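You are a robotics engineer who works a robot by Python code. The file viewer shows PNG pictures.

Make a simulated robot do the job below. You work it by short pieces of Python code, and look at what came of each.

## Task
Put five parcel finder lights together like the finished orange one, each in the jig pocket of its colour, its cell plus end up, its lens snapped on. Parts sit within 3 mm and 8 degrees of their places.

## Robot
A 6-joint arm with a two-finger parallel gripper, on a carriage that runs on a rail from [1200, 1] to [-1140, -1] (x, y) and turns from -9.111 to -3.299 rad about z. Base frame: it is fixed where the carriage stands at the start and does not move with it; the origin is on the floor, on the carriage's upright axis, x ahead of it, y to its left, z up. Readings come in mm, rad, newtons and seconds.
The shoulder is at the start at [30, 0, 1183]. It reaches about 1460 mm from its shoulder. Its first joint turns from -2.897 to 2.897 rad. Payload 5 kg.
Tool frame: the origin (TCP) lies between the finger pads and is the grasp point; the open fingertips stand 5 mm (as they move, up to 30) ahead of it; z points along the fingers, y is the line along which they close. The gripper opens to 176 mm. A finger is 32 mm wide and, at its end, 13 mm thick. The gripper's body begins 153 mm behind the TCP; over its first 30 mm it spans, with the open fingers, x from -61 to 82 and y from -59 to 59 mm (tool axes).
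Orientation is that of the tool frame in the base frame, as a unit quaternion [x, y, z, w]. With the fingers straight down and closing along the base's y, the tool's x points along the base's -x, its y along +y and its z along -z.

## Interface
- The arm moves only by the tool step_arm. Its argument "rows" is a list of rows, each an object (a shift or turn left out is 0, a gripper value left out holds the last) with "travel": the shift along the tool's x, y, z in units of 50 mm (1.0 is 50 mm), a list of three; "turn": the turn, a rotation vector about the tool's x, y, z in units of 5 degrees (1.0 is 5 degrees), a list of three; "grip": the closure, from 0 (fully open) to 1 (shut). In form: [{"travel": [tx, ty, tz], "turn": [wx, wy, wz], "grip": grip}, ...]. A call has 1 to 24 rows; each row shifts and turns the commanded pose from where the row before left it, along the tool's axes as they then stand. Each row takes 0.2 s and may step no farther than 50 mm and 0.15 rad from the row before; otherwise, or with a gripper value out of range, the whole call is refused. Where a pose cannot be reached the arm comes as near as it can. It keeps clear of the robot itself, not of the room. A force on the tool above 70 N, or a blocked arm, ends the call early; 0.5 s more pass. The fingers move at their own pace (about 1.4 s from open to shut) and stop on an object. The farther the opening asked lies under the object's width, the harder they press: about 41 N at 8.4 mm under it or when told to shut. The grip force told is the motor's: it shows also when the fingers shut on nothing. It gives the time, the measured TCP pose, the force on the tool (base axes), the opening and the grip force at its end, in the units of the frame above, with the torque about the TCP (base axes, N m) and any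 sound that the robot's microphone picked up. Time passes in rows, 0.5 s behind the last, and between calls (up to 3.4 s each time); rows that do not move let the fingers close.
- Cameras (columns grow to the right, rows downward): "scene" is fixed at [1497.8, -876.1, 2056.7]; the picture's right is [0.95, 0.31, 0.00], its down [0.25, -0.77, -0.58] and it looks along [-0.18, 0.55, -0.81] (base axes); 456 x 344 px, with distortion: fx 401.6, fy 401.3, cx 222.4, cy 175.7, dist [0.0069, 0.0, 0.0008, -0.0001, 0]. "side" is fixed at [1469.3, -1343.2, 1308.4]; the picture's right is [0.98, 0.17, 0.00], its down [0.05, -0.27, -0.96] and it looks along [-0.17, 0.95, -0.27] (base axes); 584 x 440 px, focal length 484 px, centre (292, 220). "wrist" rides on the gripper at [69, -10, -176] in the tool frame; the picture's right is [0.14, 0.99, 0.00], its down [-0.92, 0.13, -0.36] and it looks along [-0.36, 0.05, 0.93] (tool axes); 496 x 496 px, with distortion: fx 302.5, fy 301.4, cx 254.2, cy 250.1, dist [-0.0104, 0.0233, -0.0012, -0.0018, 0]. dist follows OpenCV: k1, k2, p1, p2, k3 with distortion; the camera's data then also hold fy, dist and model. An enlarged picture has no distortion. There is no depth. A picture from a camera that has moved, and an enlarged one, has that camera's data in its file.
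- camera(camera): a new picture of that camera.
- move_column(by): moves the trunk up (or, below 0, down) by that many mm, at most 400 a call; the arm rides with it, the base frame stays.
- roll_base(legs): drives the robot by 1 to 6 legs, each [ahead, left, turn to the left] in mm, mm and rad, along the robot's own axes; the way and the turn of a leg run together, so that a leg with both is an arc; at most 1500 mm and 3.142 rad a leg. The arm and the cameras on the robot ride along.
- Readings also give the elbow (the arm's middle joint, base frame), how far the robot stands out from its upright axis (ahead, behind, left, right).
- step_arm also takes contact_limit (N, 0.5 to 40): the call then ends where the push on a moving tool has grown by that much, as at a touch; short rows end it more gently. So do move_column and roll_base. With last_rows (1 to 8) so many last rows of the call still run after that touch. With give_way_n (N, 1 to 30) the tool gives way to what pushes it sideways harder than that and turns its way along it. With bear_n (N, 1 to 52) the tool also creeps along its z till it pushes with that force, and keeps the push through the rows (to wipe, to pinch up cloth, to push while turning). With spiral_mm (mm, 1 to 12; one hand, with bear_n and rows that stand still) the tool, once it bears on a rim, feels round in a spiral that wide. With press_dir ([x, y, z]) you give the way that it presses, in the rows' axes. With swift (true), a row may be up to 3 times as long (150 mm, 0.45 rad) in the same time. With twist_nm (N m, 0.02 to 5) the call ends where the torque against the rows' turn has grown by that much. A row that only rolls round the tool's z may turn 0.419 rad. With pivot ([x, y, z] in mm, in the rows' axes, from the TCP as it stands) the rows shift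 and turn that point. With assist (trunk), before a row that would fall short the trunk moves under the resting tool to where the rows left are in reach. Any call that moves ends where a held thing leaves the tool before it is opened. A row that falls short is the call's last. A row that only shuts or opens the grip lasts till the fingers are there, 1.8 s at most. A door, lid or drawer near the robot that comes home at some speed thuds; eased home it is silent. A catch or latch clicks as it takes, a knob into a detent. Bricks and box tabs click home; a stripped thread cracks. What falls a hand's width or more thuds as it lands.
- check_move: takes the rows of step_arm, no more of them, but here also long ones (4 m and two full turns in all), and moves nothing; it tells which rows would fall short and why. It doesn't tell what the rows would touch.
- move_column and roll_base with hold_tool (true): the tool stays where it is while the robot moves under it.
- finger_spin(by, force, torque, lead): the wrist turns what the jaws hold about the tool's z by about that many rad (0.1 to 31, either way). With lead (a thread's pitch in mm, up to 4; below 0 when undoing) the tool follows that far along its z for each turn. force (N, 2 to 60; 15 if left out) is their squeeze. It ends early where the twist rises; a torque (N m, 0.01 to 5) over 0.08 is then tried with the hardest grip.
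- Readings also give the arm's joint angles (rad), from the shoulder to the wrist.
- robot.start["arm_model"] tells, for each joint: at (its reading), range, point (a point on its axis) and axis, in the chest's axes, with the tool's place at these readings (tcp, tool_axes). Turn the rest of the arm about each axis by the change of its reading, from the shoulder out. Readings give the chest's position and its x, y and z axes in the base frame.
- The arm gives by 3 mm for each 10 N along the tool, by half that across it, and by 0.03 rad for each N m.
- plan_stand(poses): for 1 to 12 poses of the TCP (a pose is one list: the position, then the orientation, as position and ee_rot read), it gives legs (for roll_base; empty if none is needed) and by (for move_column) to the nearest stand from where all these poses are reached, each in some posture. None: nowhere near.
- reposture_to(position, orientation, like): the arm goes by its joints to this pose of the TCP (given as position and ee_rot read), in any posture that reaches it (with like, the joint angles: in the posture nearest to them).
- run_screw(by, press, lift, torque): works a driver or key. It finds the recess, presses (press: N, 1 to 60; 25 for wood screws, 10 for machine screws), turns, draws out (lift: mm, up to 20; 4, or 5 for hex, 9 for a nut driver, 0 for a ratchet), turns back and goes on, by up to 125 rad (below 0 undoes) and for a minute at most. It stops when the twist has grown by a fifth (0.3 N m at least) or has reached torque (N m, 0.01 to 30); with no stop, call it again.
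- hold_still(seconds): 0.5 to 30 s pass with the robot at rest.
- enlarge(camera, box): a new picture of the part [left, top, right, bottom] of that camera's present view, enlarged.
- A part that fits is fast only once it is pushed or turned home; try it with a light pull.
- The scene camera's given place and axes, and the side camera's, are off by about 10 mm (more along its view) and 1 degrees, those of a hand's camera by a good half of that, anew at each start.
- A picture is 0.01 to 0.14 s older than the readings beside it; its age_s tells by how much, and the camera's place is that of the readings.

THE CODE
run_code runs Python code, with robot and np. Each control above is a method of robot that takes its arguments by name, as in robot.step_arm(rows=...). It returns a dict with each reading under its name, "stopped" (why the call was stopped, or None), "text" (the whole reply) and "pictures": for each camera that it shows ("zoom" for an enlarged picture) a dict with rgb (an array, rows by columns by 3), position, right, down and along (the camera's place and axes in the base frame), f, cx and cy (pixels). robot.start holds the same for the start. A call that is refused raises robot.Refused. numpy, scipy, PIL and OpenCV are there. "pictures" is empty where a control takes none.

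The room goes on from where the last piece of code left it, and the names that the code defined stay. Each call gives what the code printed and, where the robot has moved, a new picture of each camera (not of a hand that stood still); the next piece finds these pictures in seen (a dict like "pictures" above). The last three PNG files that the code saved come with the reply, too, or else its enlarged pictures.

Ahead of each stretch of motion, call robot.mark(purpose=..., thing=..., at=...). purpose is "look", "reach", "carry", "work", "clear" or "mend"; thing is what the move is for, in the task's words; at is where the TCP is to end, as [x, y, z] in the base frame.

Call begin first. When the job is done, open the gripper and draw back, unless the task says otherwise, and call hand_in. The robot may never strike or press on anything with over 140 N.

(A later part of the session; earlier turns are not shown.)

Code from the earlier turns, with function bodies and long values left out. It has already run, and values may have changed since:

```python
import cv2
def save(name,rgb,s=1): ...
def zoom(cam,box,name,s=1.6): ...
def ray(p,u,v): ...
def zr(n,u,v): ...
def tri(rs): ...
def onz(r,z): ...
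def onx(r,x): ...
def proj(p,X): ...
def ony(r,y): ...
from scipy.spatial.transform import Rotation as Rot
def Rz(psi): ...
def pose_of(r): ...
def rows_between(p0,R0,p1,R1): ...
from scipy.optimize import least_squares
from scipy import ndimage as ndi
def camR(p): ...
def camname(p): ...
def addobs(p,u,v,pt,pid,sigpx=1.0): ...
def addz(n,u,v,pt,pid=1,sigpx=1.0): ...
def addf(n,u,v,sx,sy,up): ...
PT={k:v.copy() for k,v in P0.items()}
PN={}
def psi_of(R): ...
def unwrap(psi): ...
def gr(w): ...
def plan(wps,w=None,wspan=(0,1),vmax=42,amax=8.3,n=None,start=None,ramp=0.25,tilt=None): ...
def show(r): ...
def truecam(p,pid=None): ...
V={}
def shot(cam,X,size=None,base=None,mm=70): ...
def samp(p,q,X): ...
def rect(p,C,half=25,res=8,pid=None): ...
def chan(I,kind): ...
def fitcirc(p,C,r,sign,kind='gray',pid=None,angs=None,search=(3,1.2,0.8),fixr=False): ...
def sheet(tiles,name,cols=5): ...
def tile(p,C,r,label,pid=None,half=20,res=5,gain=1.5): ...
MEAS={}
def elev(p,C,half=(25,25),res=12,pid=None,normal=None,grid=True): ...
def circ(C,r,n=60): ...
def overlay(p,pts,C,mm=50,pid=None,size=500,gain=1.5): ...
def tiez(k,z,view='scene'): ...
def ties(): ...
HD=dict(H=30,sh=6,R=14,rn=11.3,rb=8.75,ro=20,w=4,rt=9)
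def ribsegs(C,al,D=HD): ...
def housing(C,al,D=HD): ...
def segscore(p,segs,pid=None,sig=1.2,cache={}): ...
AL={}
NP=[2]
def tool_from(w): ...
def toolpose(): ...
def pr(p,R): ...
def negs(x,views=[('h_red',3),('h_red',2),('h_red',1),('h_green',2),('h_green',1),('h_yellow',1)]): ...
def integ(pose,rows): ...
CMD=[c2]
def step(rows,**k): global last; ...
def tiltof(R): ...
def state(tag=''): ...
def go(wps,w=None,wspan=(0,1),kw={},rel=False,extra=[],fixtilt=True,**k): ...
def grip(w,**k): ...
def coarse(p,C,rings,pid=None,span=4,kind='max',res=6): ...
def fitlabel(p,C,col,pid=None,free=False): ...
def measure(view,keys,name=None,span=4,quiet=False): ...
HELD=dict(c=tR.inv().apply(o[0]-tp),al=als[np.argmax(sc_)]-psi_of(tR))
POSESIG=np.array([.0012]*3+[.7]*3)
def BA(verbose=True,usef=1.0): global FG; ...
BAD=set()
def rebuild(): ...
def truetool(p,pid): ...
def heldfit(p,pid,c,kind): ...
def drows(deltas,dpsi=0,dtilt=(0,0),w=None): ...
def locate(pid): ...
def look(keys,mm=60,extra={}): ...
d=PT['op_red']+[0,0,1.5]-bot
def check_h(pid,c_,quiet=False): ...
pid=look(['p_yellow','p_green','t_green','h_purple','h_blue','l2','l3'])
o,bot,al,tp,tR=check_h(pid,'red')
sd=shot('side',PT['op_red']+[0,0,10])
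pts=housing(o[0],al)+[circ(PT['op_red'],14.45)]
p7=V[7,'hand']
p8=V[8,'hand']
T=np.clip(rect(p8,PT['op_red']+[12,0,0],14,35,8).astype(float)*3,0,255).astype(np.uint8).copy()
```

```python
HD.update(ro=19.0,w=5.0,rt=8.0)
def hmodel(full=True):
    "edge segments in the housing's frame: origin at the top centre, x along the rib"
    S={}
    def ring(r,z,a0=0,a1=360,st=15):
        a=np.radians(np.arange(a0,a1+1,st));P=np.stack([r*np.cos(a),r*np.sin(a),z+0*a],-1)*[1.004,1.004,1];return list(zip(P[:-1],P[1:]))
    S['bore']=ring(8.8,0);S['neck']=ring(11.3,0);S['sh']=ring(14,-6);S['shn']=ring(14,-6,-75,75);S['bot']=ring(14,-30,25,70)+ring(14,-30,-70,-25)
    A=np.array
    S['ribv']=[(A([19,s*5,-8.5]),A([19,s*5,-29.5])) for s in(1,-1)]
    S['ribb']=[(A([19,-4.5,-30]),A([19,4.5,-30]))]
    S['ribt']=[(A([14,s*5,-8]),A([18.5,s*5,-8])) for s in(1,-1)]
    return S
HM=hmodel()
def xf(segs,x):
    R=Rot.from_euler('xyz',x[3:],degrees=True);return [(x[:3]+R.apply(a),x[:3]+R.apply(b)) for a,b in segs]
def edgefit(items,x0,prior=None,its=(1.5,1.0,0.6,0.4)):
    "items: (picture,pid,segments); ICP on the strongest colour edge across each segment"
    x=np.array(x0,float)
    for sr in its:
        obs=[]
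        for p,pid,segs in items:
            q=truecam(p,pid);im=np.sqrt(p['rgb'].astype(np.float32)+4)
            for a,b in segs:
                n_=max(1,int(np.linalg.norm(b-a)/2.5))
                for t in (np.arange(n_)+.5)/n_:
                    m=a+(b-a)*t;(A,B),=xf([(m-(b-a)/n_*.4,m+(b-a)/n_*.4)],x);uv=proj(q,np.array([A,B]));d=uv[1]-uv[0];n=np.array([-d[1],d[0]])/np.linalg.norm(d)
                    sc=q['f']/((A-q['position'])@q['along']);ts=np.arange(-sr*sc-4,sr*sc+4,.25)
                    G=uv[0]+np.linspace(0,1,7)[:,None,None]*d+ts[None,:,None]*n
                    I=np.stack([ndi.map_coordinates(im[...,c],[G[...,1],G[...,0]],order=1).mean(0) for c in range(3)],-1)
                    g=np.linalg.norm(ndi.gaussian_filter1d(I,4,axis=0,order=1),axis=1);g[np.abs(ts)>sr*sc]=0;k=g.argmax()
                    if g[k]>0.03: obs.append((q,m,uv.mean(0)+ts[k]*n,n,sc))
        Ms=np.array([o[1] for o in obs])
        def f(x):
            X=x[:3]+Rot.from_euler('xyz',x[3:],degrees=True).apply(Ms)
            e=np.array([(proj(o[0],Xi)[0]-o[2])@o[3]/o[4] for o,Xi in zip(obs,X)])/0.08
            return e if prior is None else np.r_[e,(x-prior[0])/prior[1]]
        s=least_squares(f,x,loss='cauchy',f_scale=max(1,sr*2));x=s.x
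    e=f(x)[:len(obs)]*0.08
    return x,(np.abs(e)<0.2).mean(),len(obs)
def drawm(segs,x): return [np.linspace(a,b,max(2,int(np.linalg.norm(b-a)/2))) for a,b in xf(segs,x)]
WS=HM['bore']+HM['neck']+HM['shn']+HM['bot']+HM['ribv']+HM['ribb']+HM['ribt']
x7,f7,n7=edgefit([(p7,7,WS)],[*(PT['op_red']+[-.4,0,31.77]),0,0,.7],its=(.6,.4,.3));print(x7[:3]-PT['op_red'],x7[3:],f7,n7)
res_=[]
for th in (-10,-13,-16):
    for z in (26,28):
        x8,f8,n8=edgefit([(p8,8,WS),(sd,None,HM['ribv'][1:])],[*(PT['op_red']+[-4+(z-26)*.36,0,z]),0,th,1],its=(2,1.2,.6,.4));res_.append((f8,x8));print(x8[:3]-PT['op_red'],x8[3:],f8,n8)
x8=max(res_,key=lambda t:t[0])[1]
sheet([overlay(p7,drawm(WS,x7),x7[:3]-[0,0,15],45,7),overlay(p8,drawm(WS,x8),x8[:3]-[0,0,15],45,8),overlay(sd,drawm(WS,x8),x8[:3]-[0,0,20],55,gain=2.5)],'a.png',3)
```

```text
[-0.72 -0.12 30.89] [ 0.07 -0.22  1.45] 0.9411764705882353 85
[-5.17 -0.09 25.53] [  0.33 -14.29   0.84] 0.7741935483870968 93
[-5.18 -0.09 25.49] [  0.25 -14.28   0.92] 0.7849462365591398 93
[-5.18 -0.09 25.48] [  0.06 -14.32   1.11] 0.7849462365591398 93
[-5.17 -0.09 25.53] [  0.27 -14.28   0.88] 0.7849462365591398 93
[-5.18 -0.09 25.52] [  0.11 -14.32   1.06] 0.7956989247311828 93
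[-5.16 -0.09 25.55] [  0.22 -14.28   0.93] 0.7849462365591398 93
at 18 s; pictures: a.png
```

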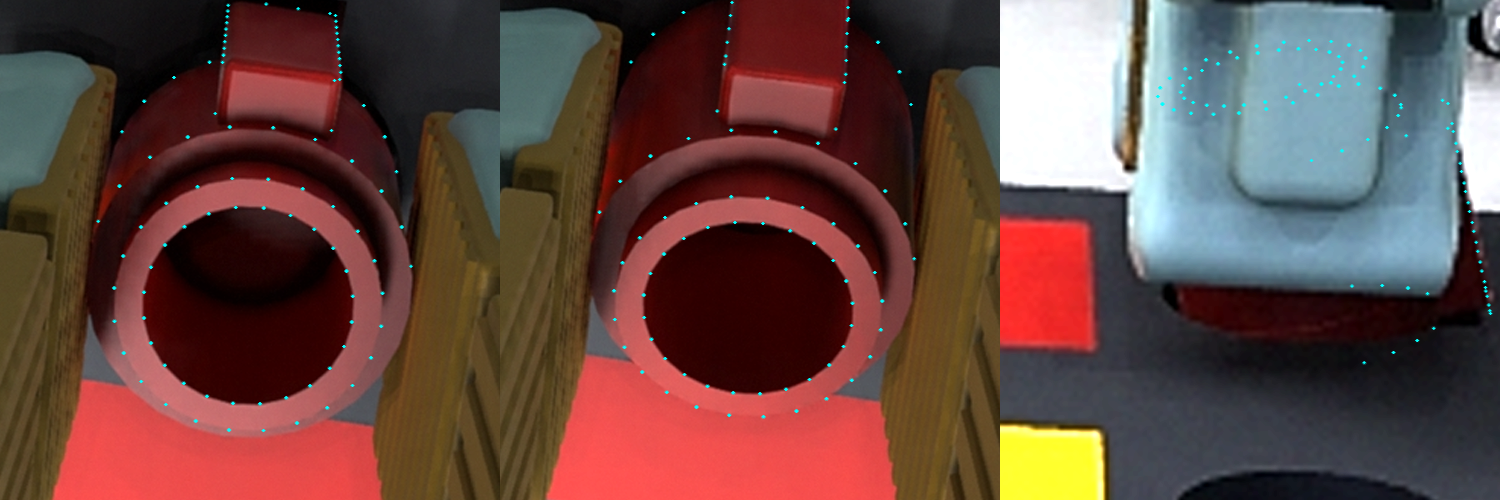

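```python
tp,tR=truetool(p8,8)
CMD[0]=(tp+[0.3,0,-0.3],Rot.from_rotvec([0.002,-0.001,0.001])*tR)
Rh=Rot.from_euler('xyz',[0.2,-14.3,1.0],degrees=True);piv=x8[:3]+Rh.apply([0,0,-17.3])
dR=Rot.from_euler('z',0.1,degrees=True)*Rh.inv();cp=tR.inv().apply(piv-tp)
goal=PT['op_red']+[0,0,12.7+1.5]
p,R=CMD[0];piv0=p+R.apply(cp);rows=[]
for fz,fr in [(0.3,0),(0.7,0.05),(0.85,0.3),(0.95,0.6),(1,0.85),(1,1)]:
    R1=Rot.from_rotvec(dR.as_rotvec()*fr)*CMD[0][1];pv=piv0+(goal-piv0)*[fr,fr,fz];p1=pv-R1.apply(cp)
    rows.append(rows_between(p,R,p1,R1));p,R=p1,R1
rows[0]['grip']=gr(19.5)
robot.mark(purpose='mend',thing='red housing, tipped in the fingers',at=[float(v) for v in p])
print(robot.check_move(rows=rows)['text'])
r=step(rows);state()
pid=look(['p_yellow','p_green','t_green','t_red','h_purple','h_blue','l2','l3'])
A=np.array
def ring(r,z,a0=0,a1=360,st=15):
    a=np.radians(np.arange(a0,a1+1,st));P=np.stack([r*np.cos(a),r*np.sin(a),z+0*a],-1)*[1.004,1.004,1];return list(zip(P[:-1],P[1:]))
SS=[(A([19,5,-14]),A([19,5,-27]))]+ring(14,-30,195,330)+[(A([-14,0,-24]),A([-14,0,-29.5]))]
sd=shot('side',PT['op_red']+[0,0,10]);ph=V[pid,'hand']
x9,f9,n9=edgefit([(ph,pid,WS)],[*(PT['op_red']+[0,0,31.5]),0,0,0],its=(2,1.2,.6,.4));print(x9[:3]-PT['op_red'],x9[3:],f9,n9)
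sheet([overlay(ph,drawm(WS,x9)+[circ(PT['op_red'],14.45)],x9[:3]-[0,0,15],55,pid,size=600),overlay(sd,drawm(SS,x9)+[circ(PT['op_red'],14.45)],x9[:3]-[0,0,25],50,gain=2.5,size=600)],'a.png',3)
```

```text
every row is in reach
t 19.9 pos [1551.3, 211.0, 842.0] psi -179.01 F [-1.0, 0.0, -0.1] M [-0.01, 0.01, 0.01] w 28.1 gf 38.7 stop None j [-0.239, 0.918, 0.0, 1.674, 0.089, 0.794, -2.974]
    ["joints allow a turn about the tool's z of: [5.934, 0.0]"]
   rest [1550.17  210.65  841.94] psi 180.94 tilt [  1.55 248.3 ] | minus cmd [-0.2   0.27  0.37] [-0.4  -4.02 -3.77]
  located 9 n 7 rot [-1.03  1.12 -0.05] shift [ 0.78  0.12 -0.02] max res 0.05 []
[ 0.26  0.21 31.69] [ 0.02 -0.33 -0.18] 0.8352941176470589 85
at 20 s; pictures: scene, wrist, side, a.png
```

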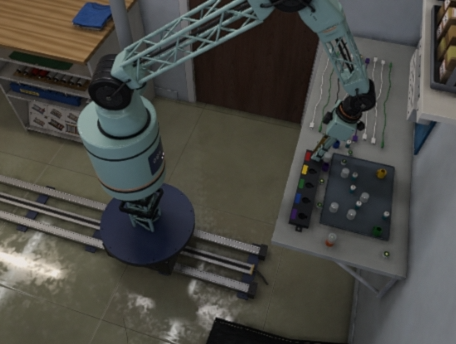

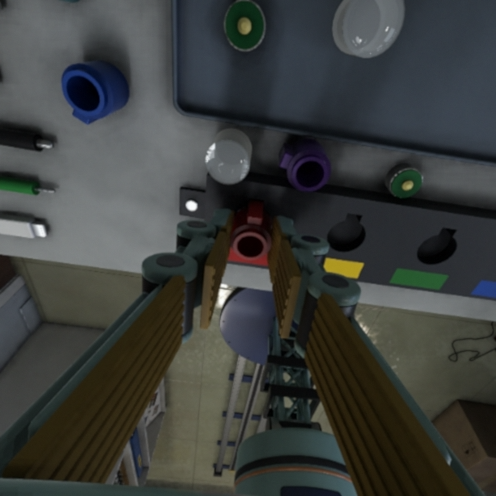

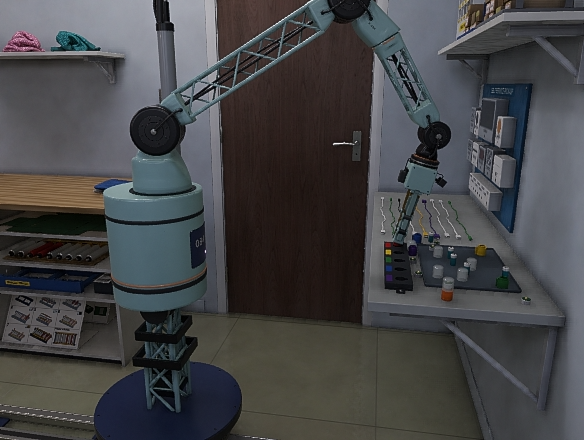

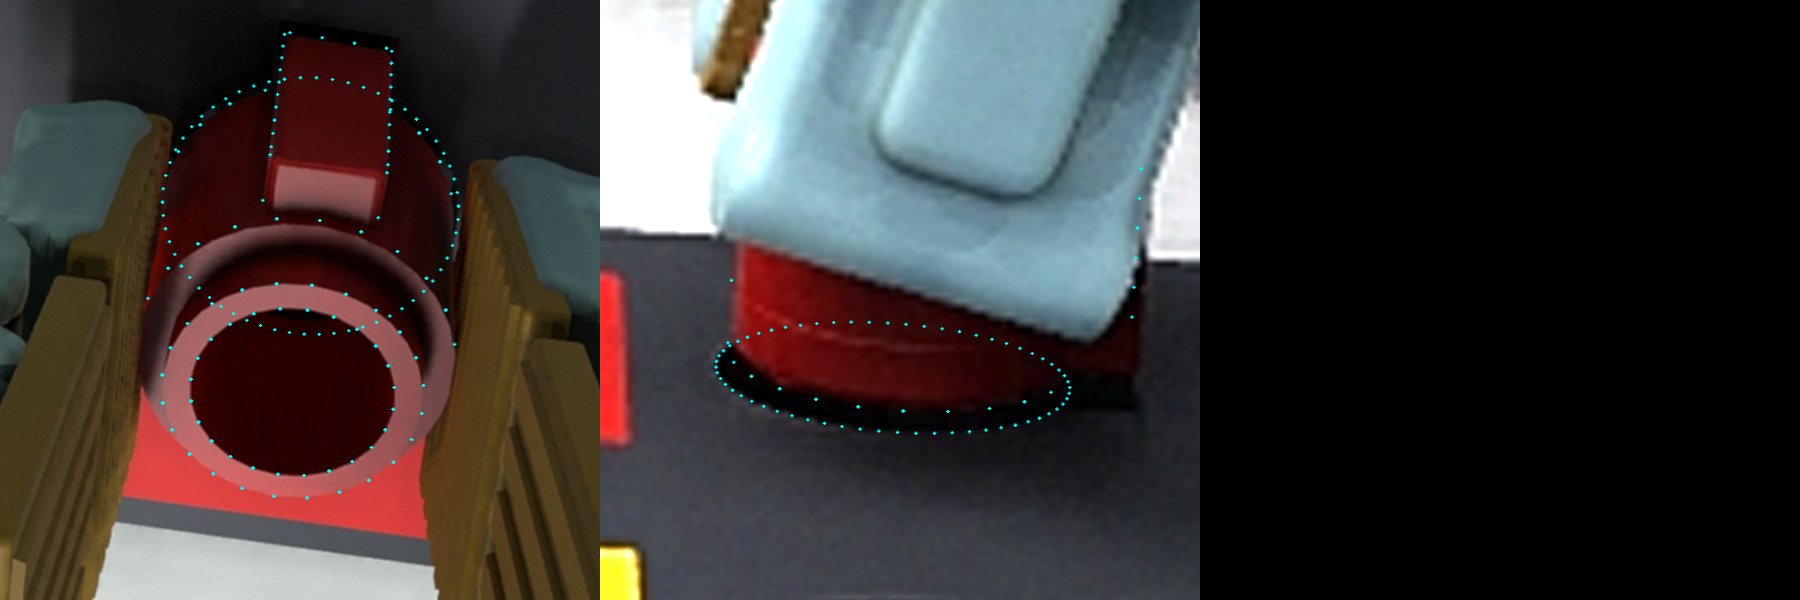

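```python
SS=[(A([19,-4.5,-20]),A([19,-4.5,-29]))]*2+ring(14,-30,195,330)+[(A([-14,0.5,-22]),A([-14,0.5,-29]))]*2
x9,f9,n9=edgefit([(ph,pid,WS),(sd,None,SS)],np.r_[x9[:3]+[.45,0,.67],x9[3:]],its=(.8,.6,.4));print(x9[:3]-PT['op_red'],x9[3:],f9,n9)
bot=xf([(A([0,0,-30.]),A([19,0,-30.]))],x9)[0];print('bottom',bot[0]-PT['op_red'],'rib end',bot[1]-PT['op_red'])
xp,fp,np_=edgefit([(sd,None,ring(14.45,0,150,340))],[*PT['op_red'],0,0,0],prior=(np.r_[PT['op_red'],0,0,0],A([1,.05,1,.01,.01,.01])),its=(.6,.4));print('pocket in side view',xp[:3]-PT['op_red'],fp)
sheet([overlay(ph,drawm(WS,x9)+[circ(PT['op_red'],14.45)],x9[:3]-[0,0,15],55,pid,size=600),overlay(sd,drawm(SS,x9)+[circ(PT['op_red'],14.45)],x9[:3]-[0,0,25],50,gain=2.5,size=600)],'a.png',2)
```

```text
[ 0.64  0.24 32.25] [ 0.   -0.34 -0.13] 0.7788461538461539 104
bottom [0.82 0.24 2.25] rib end [19.82  0.2   2.37]
pocket in side view [ 0.05 -0.    0.01] 1.0
at 20 s; pictures: a.png
```

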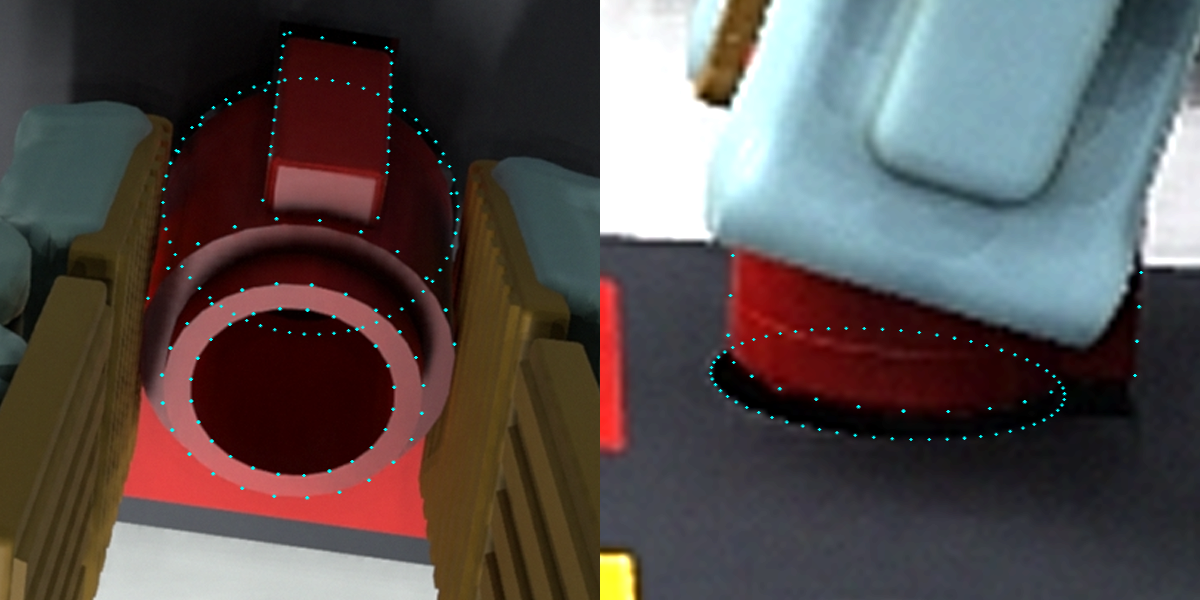

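```python
t_a=truetool(ph,pid)
step(drows([[-0.85,-0.24,-0.7],[0,0,-0.8]]));state()
pid=look(['p_yellow','p_green','t_green','t_red','h_purple','h_blue','l2','l3'])
sd=shot('side',PT['op_red']+[0,0,10]);ph=V[pid,'hand'];t_b=truetool(ph,pid);pr(*t_a);pr(*t_b)
x9,f9,n9=edgefit([(ph,pid,WS),(sd,None,SS)],np.r_[x9[:3]+[-.85,-.24,-1.5],x9[3:]],its=(1,.6,.4));print(x9[:3]-PT['op_red'],x9[3:],f9,n9)
bot=xf([(A([0,0,-30.]),A([19,0,-30.]))],x9)[0];print('bottom',bot[0]-PT['op_red'],'rib end',bot[1]-PT['op_red'])
sheet([overlay(ph,drawm(WS,x9)+[circ(PT['op_red'],14.45)],x9[:3]-[0,0,15],55,pid,size=600),overlay(sd,drawm(SS,x9)+[circ(PT['op_red'],14.45)],x9[:3]-[0,0,25],50,gain=2.5,size=600)],'a.png',2)
```

```text
t 20.7 pos [1549.2, 211.9, 840.1] psi -178.89 F [-0.6, 0.3, -0.7] M [-0.02, 0.02, -0.01] w 28.1 gf 38.5 stop None j [-0.241, 0.918, 0.0, 1.676, 0.089, 0.789, -2.972]
    ["joints allow a turn about the tool's z of: [5.934, 0.0]"]
   rest [1548.37  211.54  840.45] psi 180.94 tilt [  0.89 248.29] | minus cmd [-1.15  1.41  0.38] [-1.07 -4.04 -3.78]
  located 10 n 7 rot [-0.07  0.17  0.01] shift [ 1.95 -0.25 -0.1 ] max res 0.04 []
  tool [1550.78  210.61  842.05] psi -179.06 tilt mrad [  0.54 249.42]
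  tool [1550.29  211.28  840.37] psi -179.06 tilt mrad [  0.82 248.46]
[-0.47  0.85 29.61] [ 0.   -0.54 -0.18] 0.7692307692307693 104
bottom [-0.19  0.85 -0.38] rib end [18.81  0.8  -0.21]
at 21 s; pictures: scene, wrist, side, a.png
```

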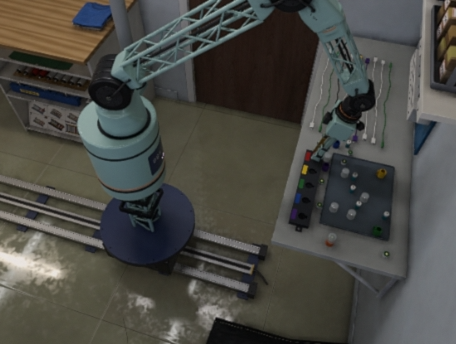

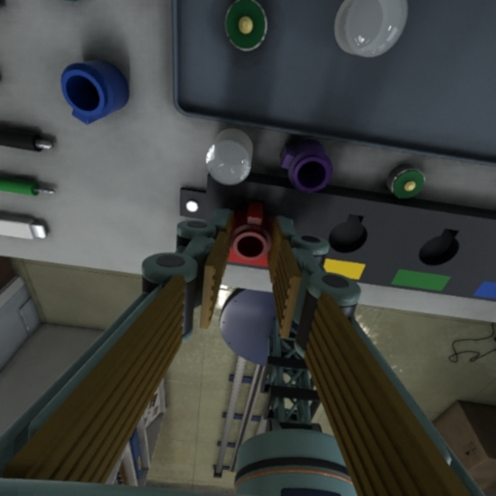

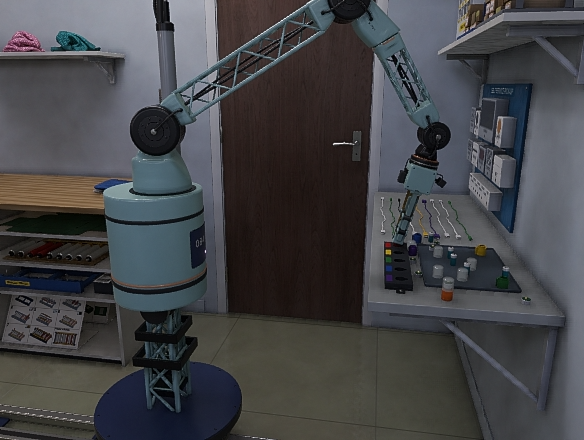

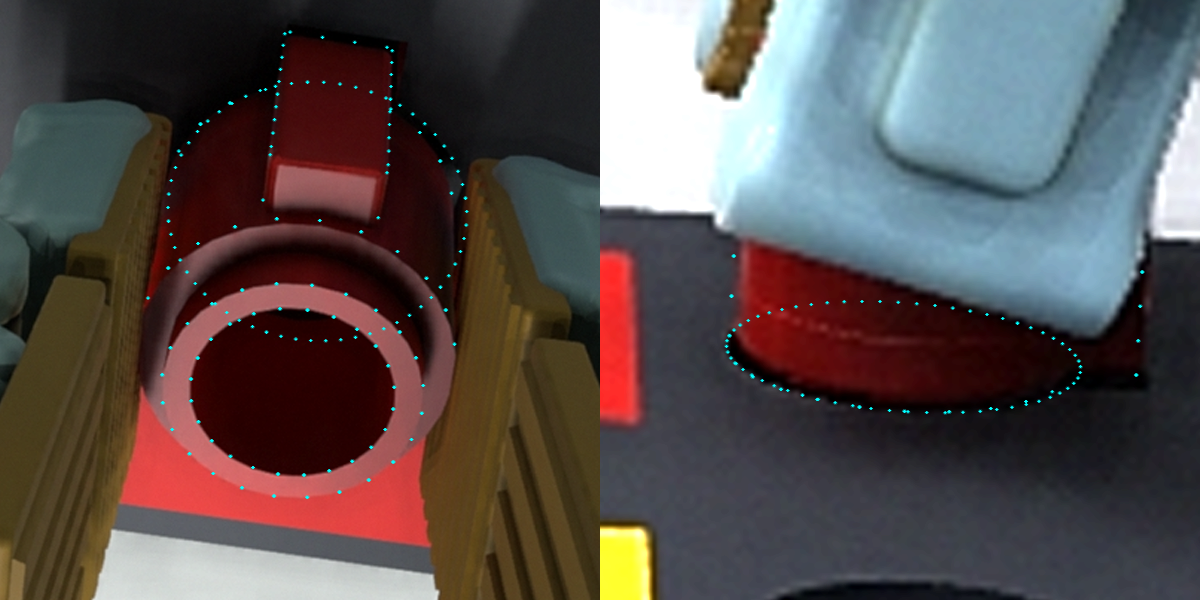

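```python
def xform(x): return x[:3],Rot.from_euler('xyz',x[3:],degrees=True)
# housing in the hand, from the joint fit of the look before
xh=np.r_[PT['op_red']+[.64,.24,32.25],0,-.34,-.13]
HIN=(t_a[1].inv().apply(xh[:3]-t_a[0]),t_a[1].inv()*xform(xh)[1])
def hpose(t): return np.r_[t[0]+t[1].apply(HIN[0]),(t[1]*HIN[1]).as_euler('xyz',degrees=True)]
def hrep(t,c):
    x=hpose(t);b=xf([(A([0,0,-30.]),A([19,0,-30.]))],x)[0];print('  foot',b[0]-PT['op_'+c],'rib end',b[1]-PT['op_'+c],'angles',x[3:]);return x,b[0]-PT['op_'+c],b[1]-PT['op_'+c]
hrep(t_b,'red')
step(drows([[-0.15,-0.4,0],[-0.1,-0.35,0]]));state()
pid=look(['p_yellow','p_green','t_green','h_purple','h_blue','l2','l3'])
t_c=truetool(V[pid,'hand'],pid);pr(*t_c);hrep(t_c,'red')
```

```text
foot [0.37 0.92 0.56] rib end [19.37  0.88  0.69] angles [ 0.02 -0.4  -0.13]
t 21.2 pos [1548.5, 211.1, 839.5] psi -178.89 F [-0.1, 0.1, 0.0] M [0.03, -0.06, -0.02] w 28.1 gf 38.3 stop None j [-0.239, 0.918, 0.0, 1.679, 0.089, 0.785, -2.976]
    ["joints allow a turn about the tool's z of: [5.934, 0.0]"]
   rest [1546.94  210.77  840.35] psi 180.98 tilt [  1.39 246.57] | minus cmd [-2.33  1.39  0.28] [-0.39 -5.75 -3.1 ]
  located 11 n 6 rot [-0.56  0.29 -0.86] shift [ 2.66 -0.81 -0.3 ] max res 0.03 []
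  tool [1549.55  209.97  840.08] psi -179.07 tilt mrad [  1.05 246.86]
  foot [-0.3  -0.39  0.27] rib end [18.7  -0.43  0.43] angles [ 0.03 -0.49 -0.14]
at 21 s; pictures: scene, wrist, side, 207_zoom.png, 208_zoom.png, 209_zoom.png
```

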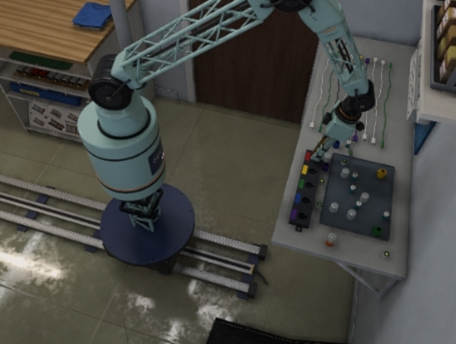

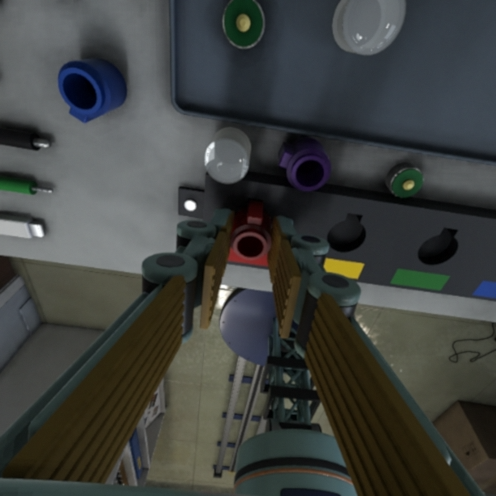

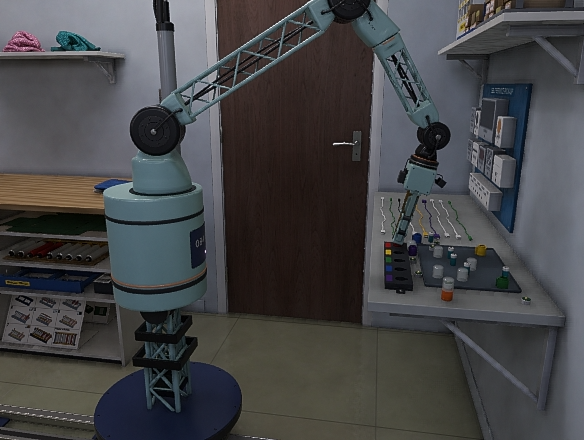

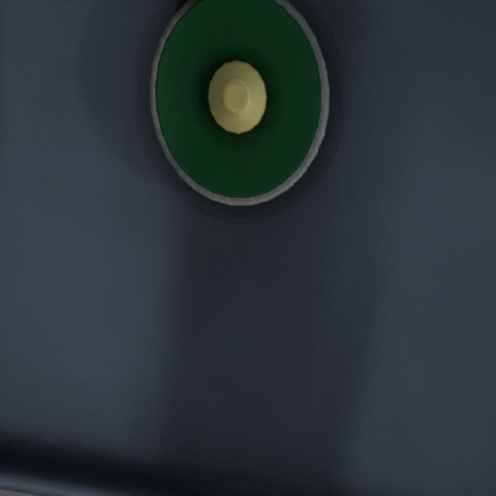

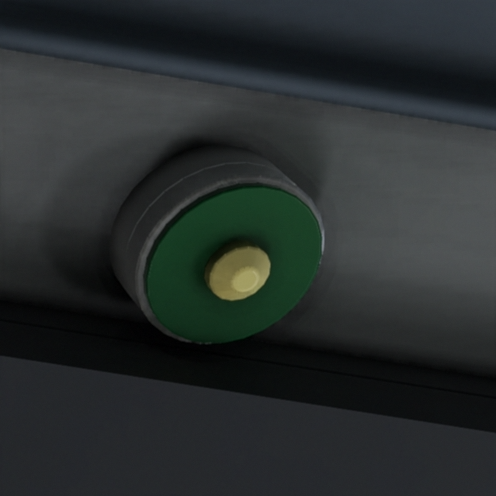

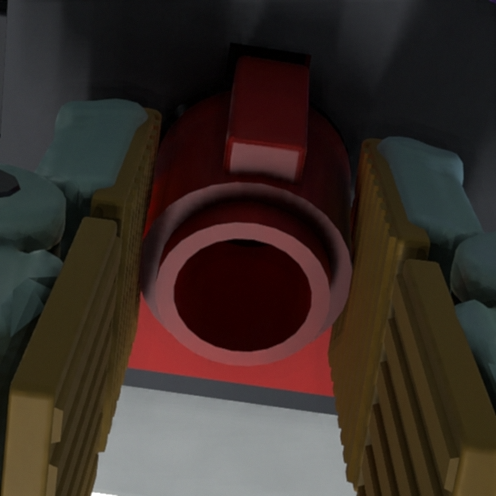

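```python
r=step(drows([[0.1,0.12,-0.3],[0,0,-0.5],[0,0,-0.7],[0,0,-1],[0,0,-1.5],[0,0,-2],[0,0,-1.7]]),contact_limit=2.5);state()
pid=look(['p_yellow','p_green','t_green','h_purple','h_blue','l2','l3'])
t_c=truetool(V[pid,'hand'],pid);pr(*t_c);x,_,_=hrep(t_c,'red')
sd=shot('side',PT['op_red']+[0,0,10]);ph=V[pid,'hand']
sheet([overlay(ph,drawm(WS,x),x[:3]-[0,0,15],55,pid,size=600),overlay(sd,drawm(SS,x),x[:3]-[0,0,20],50,gain=2.5,size=600)],'a.png',2)
```

```text
t 22.9 pos [1549.0, 210.1, 832.1] psi -178.89 F [0.7, -0.2, -0.4] M [0.0, 0.04, -0.01] w 28.1 gf 38.6 stop None j [-0.239, 0.927, 0.0, 1.677, 0.089, 0.778, -2.976]
    ["joints allow a turn about the tool's z of: [5.934, 0.0]"]
   rest [1547.62  209.94  832.47] psi 181.00 tilt [  0.71 246.7 ] | minus cmd [-1.74  0.44  0.1 ] [-0.98 -5.62 -2.72]
  located 12 n 6 rot [-0.47  0.59 -1.11] shift [2.41 0.13 0.26] max res 0.03 []
  tool [1549.94  210.12  832.8 ] psi -179.06 tilt mrad [  0.51 247.29]
  foot [ 0.06 -0.25 -7.02] rib end [19.06 -0.3  -6.86] angles [-0.   -0.46 -0.13]
at 23 s; pictures: scene, wrist, side, a.png
```

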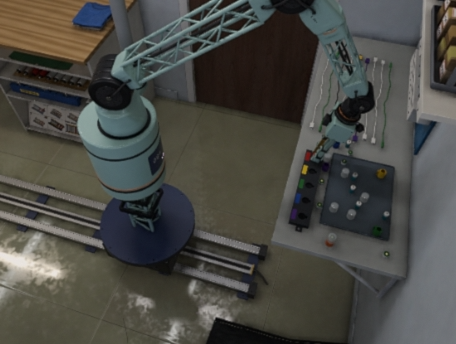

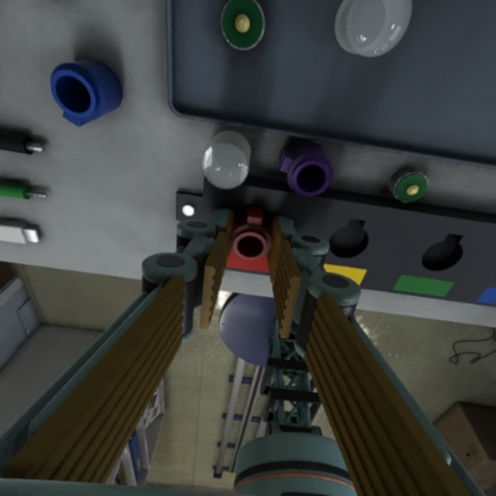

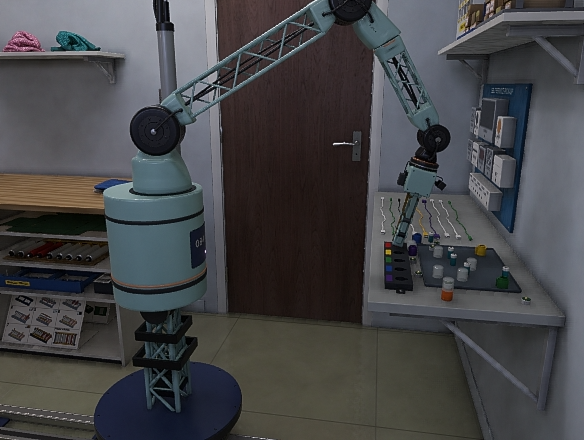

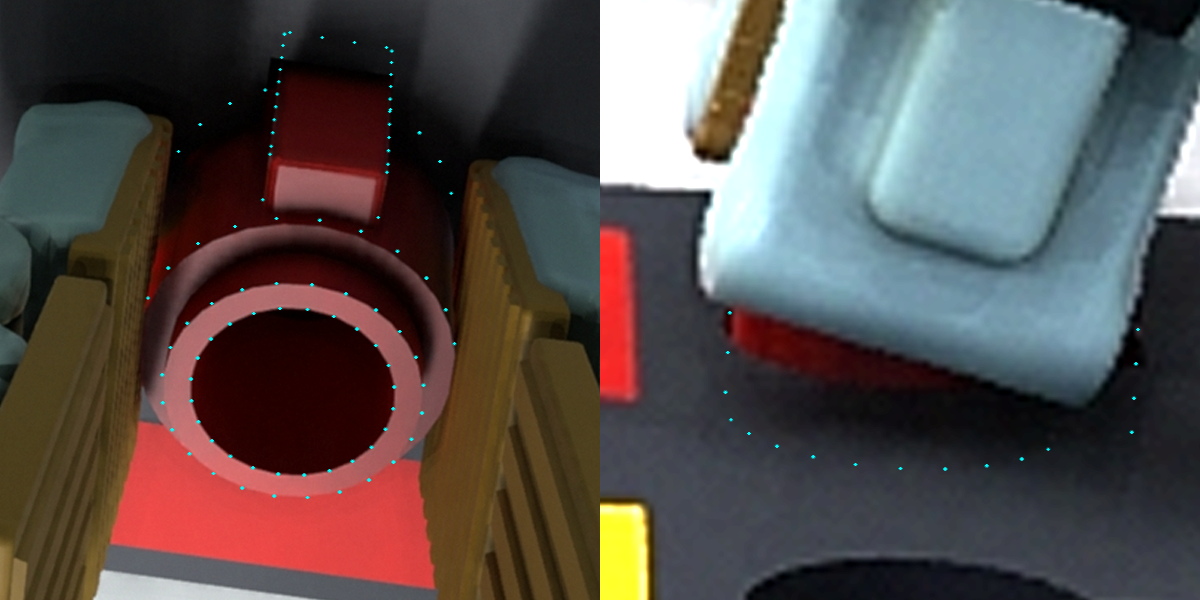

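```python
def inside_h(P,e=0.15):
    r=np.hypot(P[...,0],P[...,1]);z=P[...,2]
    return ((r<14-e)&(z<-6-e)&(z>-30))|((r<11.3-e)&(r>8.8+e)&(z<-e)&(z>-7))|((P[...,0]>10)&(P[...,0]<19-e)&(np.abs(P[...,1])<5-e)&(z<-8-e)&(z>-30))
def hsegs(p,pid,x,zmin=-30.1,tool=None,w=28):
    "outline edges of a housing at pose x that this picture can see"
    o,R=xform(np.array(x,float));c=R.inv().apply(truecam(p,pid)['position']-o)
    S=ring(8.8,0)+ring(11.3,0)+ring(14,-6)+[s for s in ring(14,-30) if (c-s[0])[:2]@s[0][:2]>20]
    top=c[2]>-8;out=c[0]>19
    for s in (1,-1):
        side=s*c[1]>5
        if top!=side: S+=[(A([t,s*5,-8.3]),A([t+2.1,s*5,-8.3])) for t in (14,16.1)]*2
        if out!=side: S+=[(A([19-.2*(out^1 or side),s*(5-.1),-t]),A([19-.2*(out^1 or side),s*(5-.1),-t-2.5])) for t in np.arange(9,28,2.5)]
        if side: S+=[(A([t,s*5,-30]),A([t+2.1,s*5,-30])) for t in (14,16.1)]
    if top!=out: S+=[(A([18.9,t,-8.1]),A([18.9,t+2,-8.1])) for t in (-4,-2,0,2)]
    if out: S+=[(A([19,t,-30]),A([19,t+2,-30])) for t in (-4,-2,0,2)]
    d=np.hypot(*c[:2]);a0=np.arctan2(c[1],c[0])
    for s in (1,-1):
        a=a0+s*np.arccos(min(1,14/d));S+=[(A([14*np.cos(a),14*np.sin(a),-t]),A([14*np.cos(a),14*np.sin(a),-t-2.5])) for t in np.arange(7,28,2.5)]
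    keep=[]
    for a,b in S:
        m=(a+b)/2;u=(c-m)/np.linalg.norm(c-m);P=m+np.arange(0.5,90,.25)[:,None]*u
        if m[2]<zmin or inside_h(P).any(): continue
        if tool is not None:
            T=tool[1].inv().apply(o+R.apply(P)-tool[0])
            if ((np.abs(T[:,0])<17.5)&(np.abs(T[:,1])>w/2-0.6)&(np.abs(T[:,1])<w/2+15)&(T[:,2]<30.5)).any(): continue
        keep.append((a,b))
    return keep
def fitH(views,x0,sig,its=(1.2,.7,.4),tool=None,zmin=-30.1):
    x=np.array(x0,float)
    for rep in range(2):
        items=[(p,pid,hsegs(p,pid,x,zmin,tool)) for p,pid in views]
        x,f,n=edgefit(items,x,prior=(np.array(x0,float),np.array(sig)),its=its if rep==0 else its[1:])
    return x,f,items
tiles=[]
for k,a0s,vs in [('h_blue',(150,155,160),[6,7,9]),('h_purple',(72,77),[6,7,9]),('h_yellow',(168,172),[1,'scene']),('h_green',(127,132),[1,2])]:
    views=[(V[v,k],v if isinstance(v,int) else None) for v in vs];rs=[]
    for a0 in a0s:
        x,f,items=fitH(views,[*PT['o'+k],0,0,a0],[.1,.1,.05,.01,.01,20]);rs.append((f,x,items));print(k,x[:3]-PT['o'+k],x[5],f)
    f,x,items=max(rs,key=lambda t:t[0]);AL[k]=x[5]
    tiles.append(overlay(items[0][0],drawm(items[0][2],x),x[:3]-[0,0,12],55,items[0][1],gain=2))
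sheet(tiles,'a.png',2);print(AL)
```

```text
h_blue [-0.01  0.11 -0.06] 151.57093269290405 0.7705882352941177
h_blue [-0.01  0.11 -0.06] 151.56470288937683 0.7705882352941177
h_blue [-0.01  0.11 -0.05] 161.12307541719255 0.7643312101910829
h_purple [-0.05 -0.05 -0.02] 75.90543227784178 0.8372781065088757
h_purple [-0.05 -0.05 -0.02] 75.91361211968517 0.834319526627219
h_yellow [-0.09 -0.07  0.09] 168.2513591037389 0.7277227722772277
h_yellow [-0.1  -0.07  0.1 ] 167.8236851076352 0.7277227722772277
h_green [ 0.04 -0.04 -0.02] 129.49857515457973 0.7076923076923077
h_green [ 0.05 -0.04 -0.02] 129.50629837228746 0.7076923076923077
{'h_red': np.float64(178.46984791407039), 'h_green': np.float64(129.49857515457973), 'h_yellow': np.float64(168.2513591037389), 'h_blue': np.float64(151.57093269290405), 'h_purple': np.float64(75.90543227784178)}
at 23 s; pictures: a.png
```

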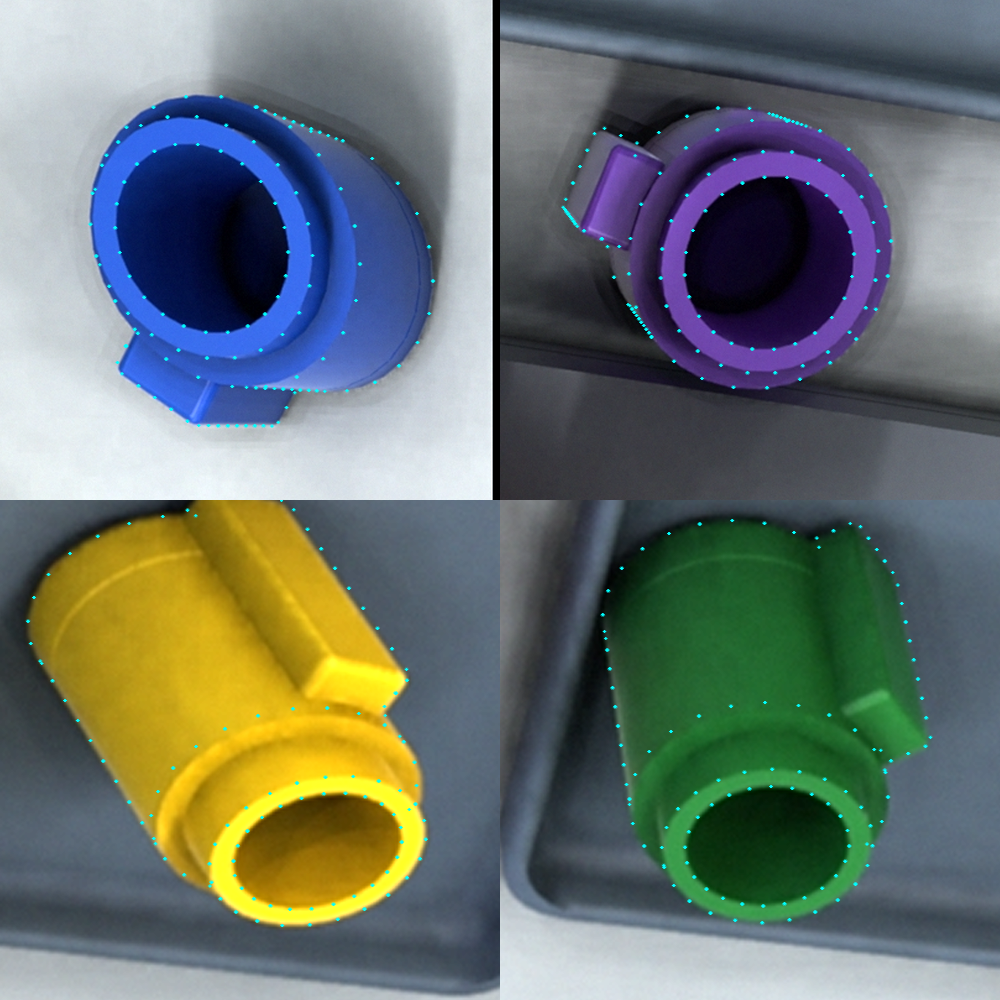

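```python
def sync(t,k=1.0):
    p,R=CMD[0];CMD[0]=(p+k*(t[0]-p),Rot.from_rotvec(k*(t[1]*R.inv()).as_rotvec())*R)
sync(t_c,0.7)
robot.mark(purpose='clear',thing='red housing',at=[1552,213,862])
grip(38)
h=PT['oh_blue'];a=AL['h_blue'];zg=h[2]-6-9.5+29.7
robot.mark(purpose='reach',thing='blue housing',at=[float(h[0]),float(h[1]),float(zg)])
p0=CMD[0][0]
r=go([[p0[0]+1,p0[1]+1,860,178],[1585,265,872,165],[h[0],h[1],855,a],[h[0],h[1],zg,a]],vmax=22,n=12)
ks=['p_red','p_yellow','t_red','t_yellow','h_blue','h_purple','l1','l2','cA','l3']
pid=look(ks);measure(pid,ks,'m.png');t=truetool(V[pid,'hand'],pid);pr(*t);print('blue in tool',t[1].inv().apply(h-t[0]))
sd=shot('side',PT['op_red']+[0,0,10]);sc=shot('scene',PT['op_red']+[0,0,10])
xr=np.r_[PT['op_red']+[0,0,18],0,0,0]
xr,f,items=fitH([(sd,None),(sc,None)],xr,[1,1,3,.01,.01,.1],zmin=-17);print('red seated',xr[:3]-PT['op_red'],f)
sheet([overlay(p,drawm(s,xr),xr[:3]-[0,0,8],60) for p,_,s in items],'a.png',2)
```

```text
t 23.7 pos [1548.9, 210.1, 831.9] psi -178.89 F [-0.7, 0.1, 0.5] M [0.0, 0.0, -0.01] w 37.6 gf 0.0 stop None j [-0.239, 0.927, 0.0, 1.677, 0.089, 0.778, -2.976]
    ['mean force: [0.36, 0.25, -0.11]', "joints allow a turn about the tool's z of: [5.934, 0.0]"]
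t 26.5 pos [1615.7, 316.1, 821.9] psi 151.87 F [0.3, 0.9, 0.1] M [-0.04, 0.04, 0.0] w 37.6 gf 0.1 stop None j [-0.365, 0.944, 0.0, 1.625, 0.002, 0.574, -2.271]
    ["joints allow a turn about the tool's z of: [5.236, -0.698]"]
   rest [1616.07  316.39  821.8 ] psi 151.84 tilt [-0.72  1.69] | minus cmd [-0.49  1.44 -2.35] [-0.71  1.7   4.78]
   err [-0.49  1.44 -2.35] 0.27 12 rows
  located 13 n 5 rot [-0.22  1.12 -0.14] shift [-0.43 -0.73  1.  ] max res 0.04 []
13 p_red d [-0.07 -0.09] r 14.51 rms 0.08 inl 0.45
13 t_red d [0.01 0.02] r 8.01 rms 22.00 inl 1.00
13 h_blue d [ 0.01 -0.03] r 8.78 rms 0.03 inl 1.00
13 h_purple d [-0.02 -0.02] r 8.80 rms 0.02 inl 1.00
13 l1 d [-0.03  0.03] r 10.08 rms 0.02 inl 1.00
13 l2 d [ 0.03 -0.  ] r 10.11 rms 0.03 inl 1.00
13 cA d [ 0.86 -0.76] r 8.73 rms 0.17 inl 0.73
  tool [1615.45  315.63  822.86] psi 151.84 tilt mrad [-0.94  2.81]
blue in tool [ 1.32  0.05 12.92]
red seated [-0.32 -0.24 20.24] 0.4723926380368098
at 26 s; pictures: scene, wrist, side, m.png, a.png
```

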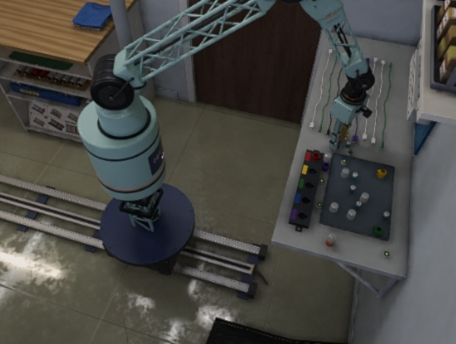

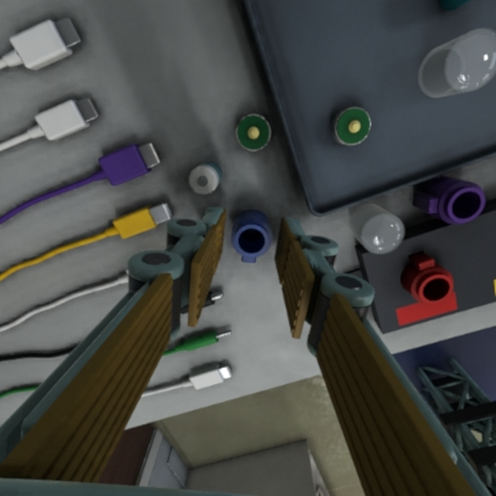

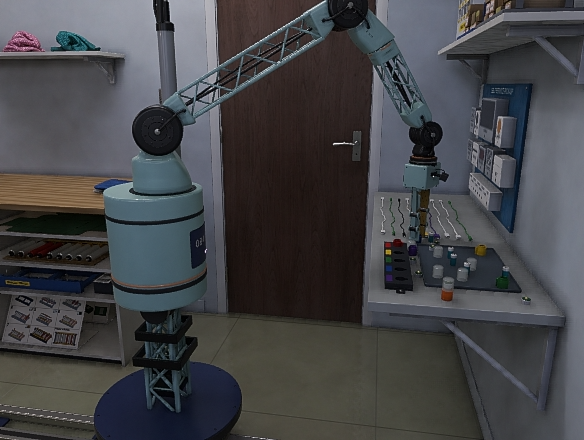

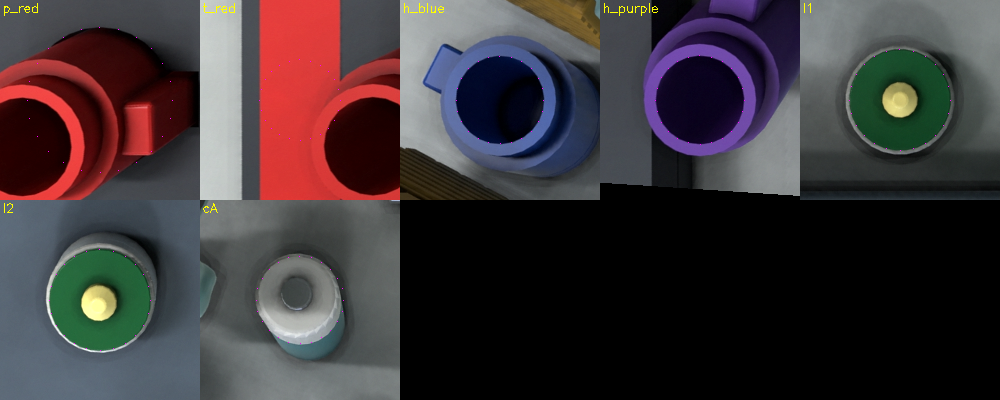

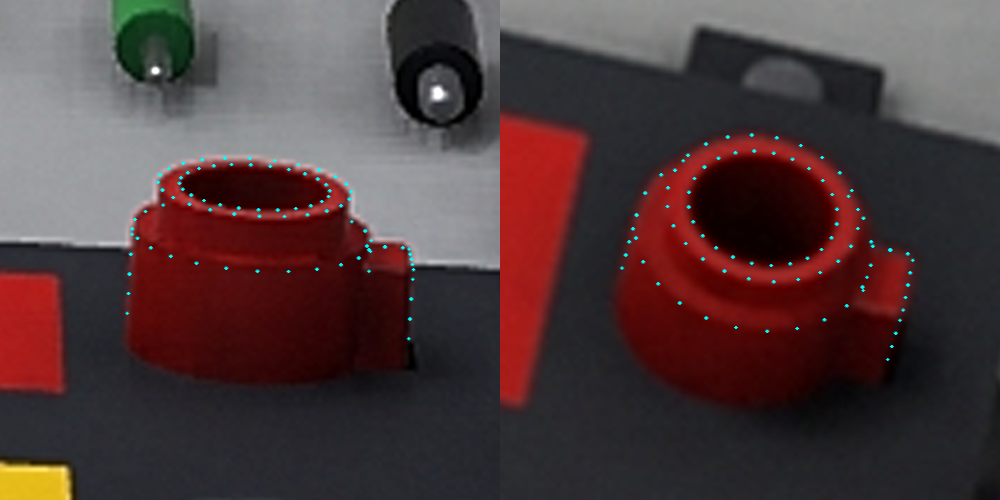

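```python
for v,k in [(6,'p_green'),(7,'p_yellow'),(7,'p_green'),(2,'p_blue'),(2,'p_purple')]:
    p=V[v,k];q=truecam(p,v);C=PT['o'+k];d=C-q['position'];a0=np.degrees(np.arctan2(d[1],d[0]))
    prof=[]
    ds=np.arange(6,16,.1)
    for dep in ds:
        a=np.radians(np.arange(a0-45,a0+45,2));U=np.stack([np.cos(a),np.sin(a),0*a],-1)
        prof.append((samp(p,q,C-[0,0,dep]+U*14.2).mean()-samp(p,q,C-[0,0,dep]+U*14.7).mean()))
    print(v,k,'depth',ds[np.argmax(np.abs(prof))].round(1),np.max(np.abs(prof)).round(1))
xr,f,items=fitH([(sd,None),(sc,None),(V[13,'p_red'],13)],np.r_[PT['op_red']+[0,0,20],0,0,0],[1,1,3,1,1,1],zmin=-19);print('red seated',xr[:3]-PT['op_red'],xr[3:],f)
sheet([overlay(p,drawm(s,xr),xr[:3]-[0,0,8],60,pid_,size=400) for p,pid_,s in items]+[overlay(V[7,'p_green'],[circ(PT['op_green'],14.45),circ(PT['op_green']-[0,0,10],14.45)],PT['op_green'],50,7,size=400,gain=4)],'a.png',2)
```

```text
6 p_green depth 11.0 3.3
7 p_yellow depth 11.1 3.6
7 p_green depth 11.0 3.8
2 p_blue depth 15.3 2.2
2 p_purple depth 9.1 2.2
red seated [-0.25 -0.33 20.25] [ 0.38 -0.26  1.07] 0.5943775100401606
at 26 s; pictures: a.png
```

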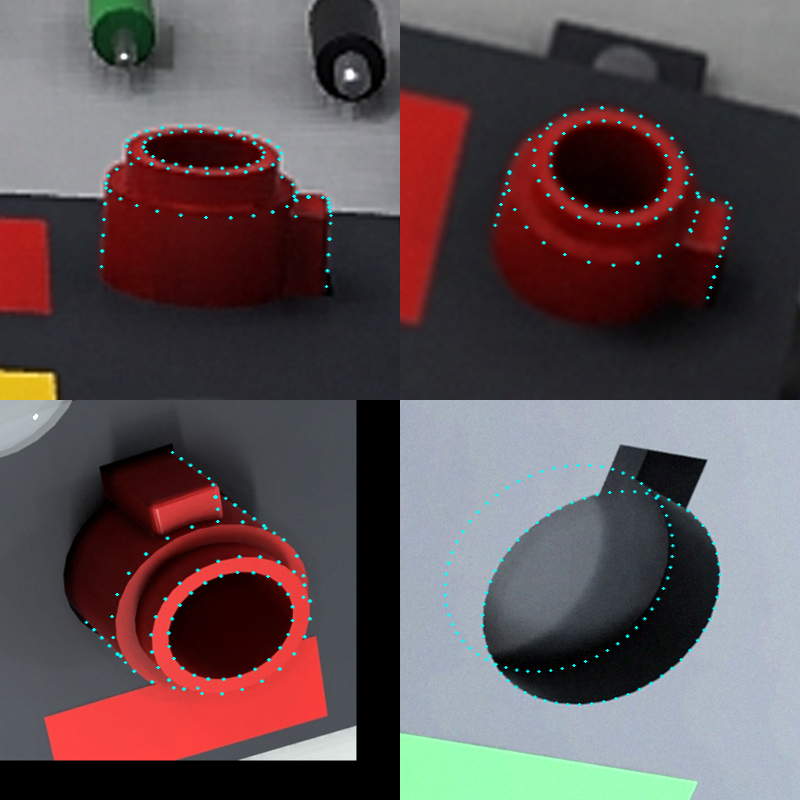

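```python
sync(t,0.5)
def x2in(x,t): return (t[1].inv().apply(x[:3]-t[0]),t[1].inv()*xform(x)[1])
def grab_h(k,keys):
    global HIN
    grip(19.5);pid=look(keys);ph=V[pid,'hand'];t=truetool(ph,pid);pr(*t)
    C=coarse(ph,PT['o'+k],[(8.8,1,None)],pid,3,'gray')
    x,f,items=fitH([(ph,pid)],[*C,0,0,AL[k]],[2,2,.05,.3,.3,5],tool=t,its=(1,.6,.4));HIN=x2in(x,t)
    print('  held',x[:3]-PT['o'+k],x[3:],'inl %.2f'%f,'in tool',HIN[0],'rib to tool %.2f'%(x[5]-psi_of(t[1])))
    sheet([overlay(ph,drawm(items[0][2],x),x[:3]-[0,0,10],50,pid,size=700,gain=2)],'a.png',1);return x,t
x,t=grab_h('h_blue',['t_red','h_purple','l1','l2'])
```

```text
t 27.2 pos [1615.6, 315.9, 822.0] psi 151.87 F [0.2, 0.3, 0.8] M [0.04, 0.0, -0.04] w 28.2 gf 35.3 stop None j [-0.365, 0.944, 0.0, 1.625, 0.002, 0.574, -2.271]
    ['mean force: [0.18, 0.23, 0.01]', "joints allow a turn about the tool's z of: [5.236, -0.698]"]
  located 14 n 4 rot [-0.53  1.07 -0.11] shift [-0.47 -0.66  0.94] max res 0.02 []
  tool [1615.34  315.53  822.88] psi 151.84 tilt mrad [-1.26  2.56]
  held [ 0.03  0.07 -0.02] [ -0.02  -0.07 152.39] inl 0.82 in tool [ 1.35 -0.17 12.95] rib to tool 0.55
at 27 s; pictures: scene, wrist, side, a.png
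```

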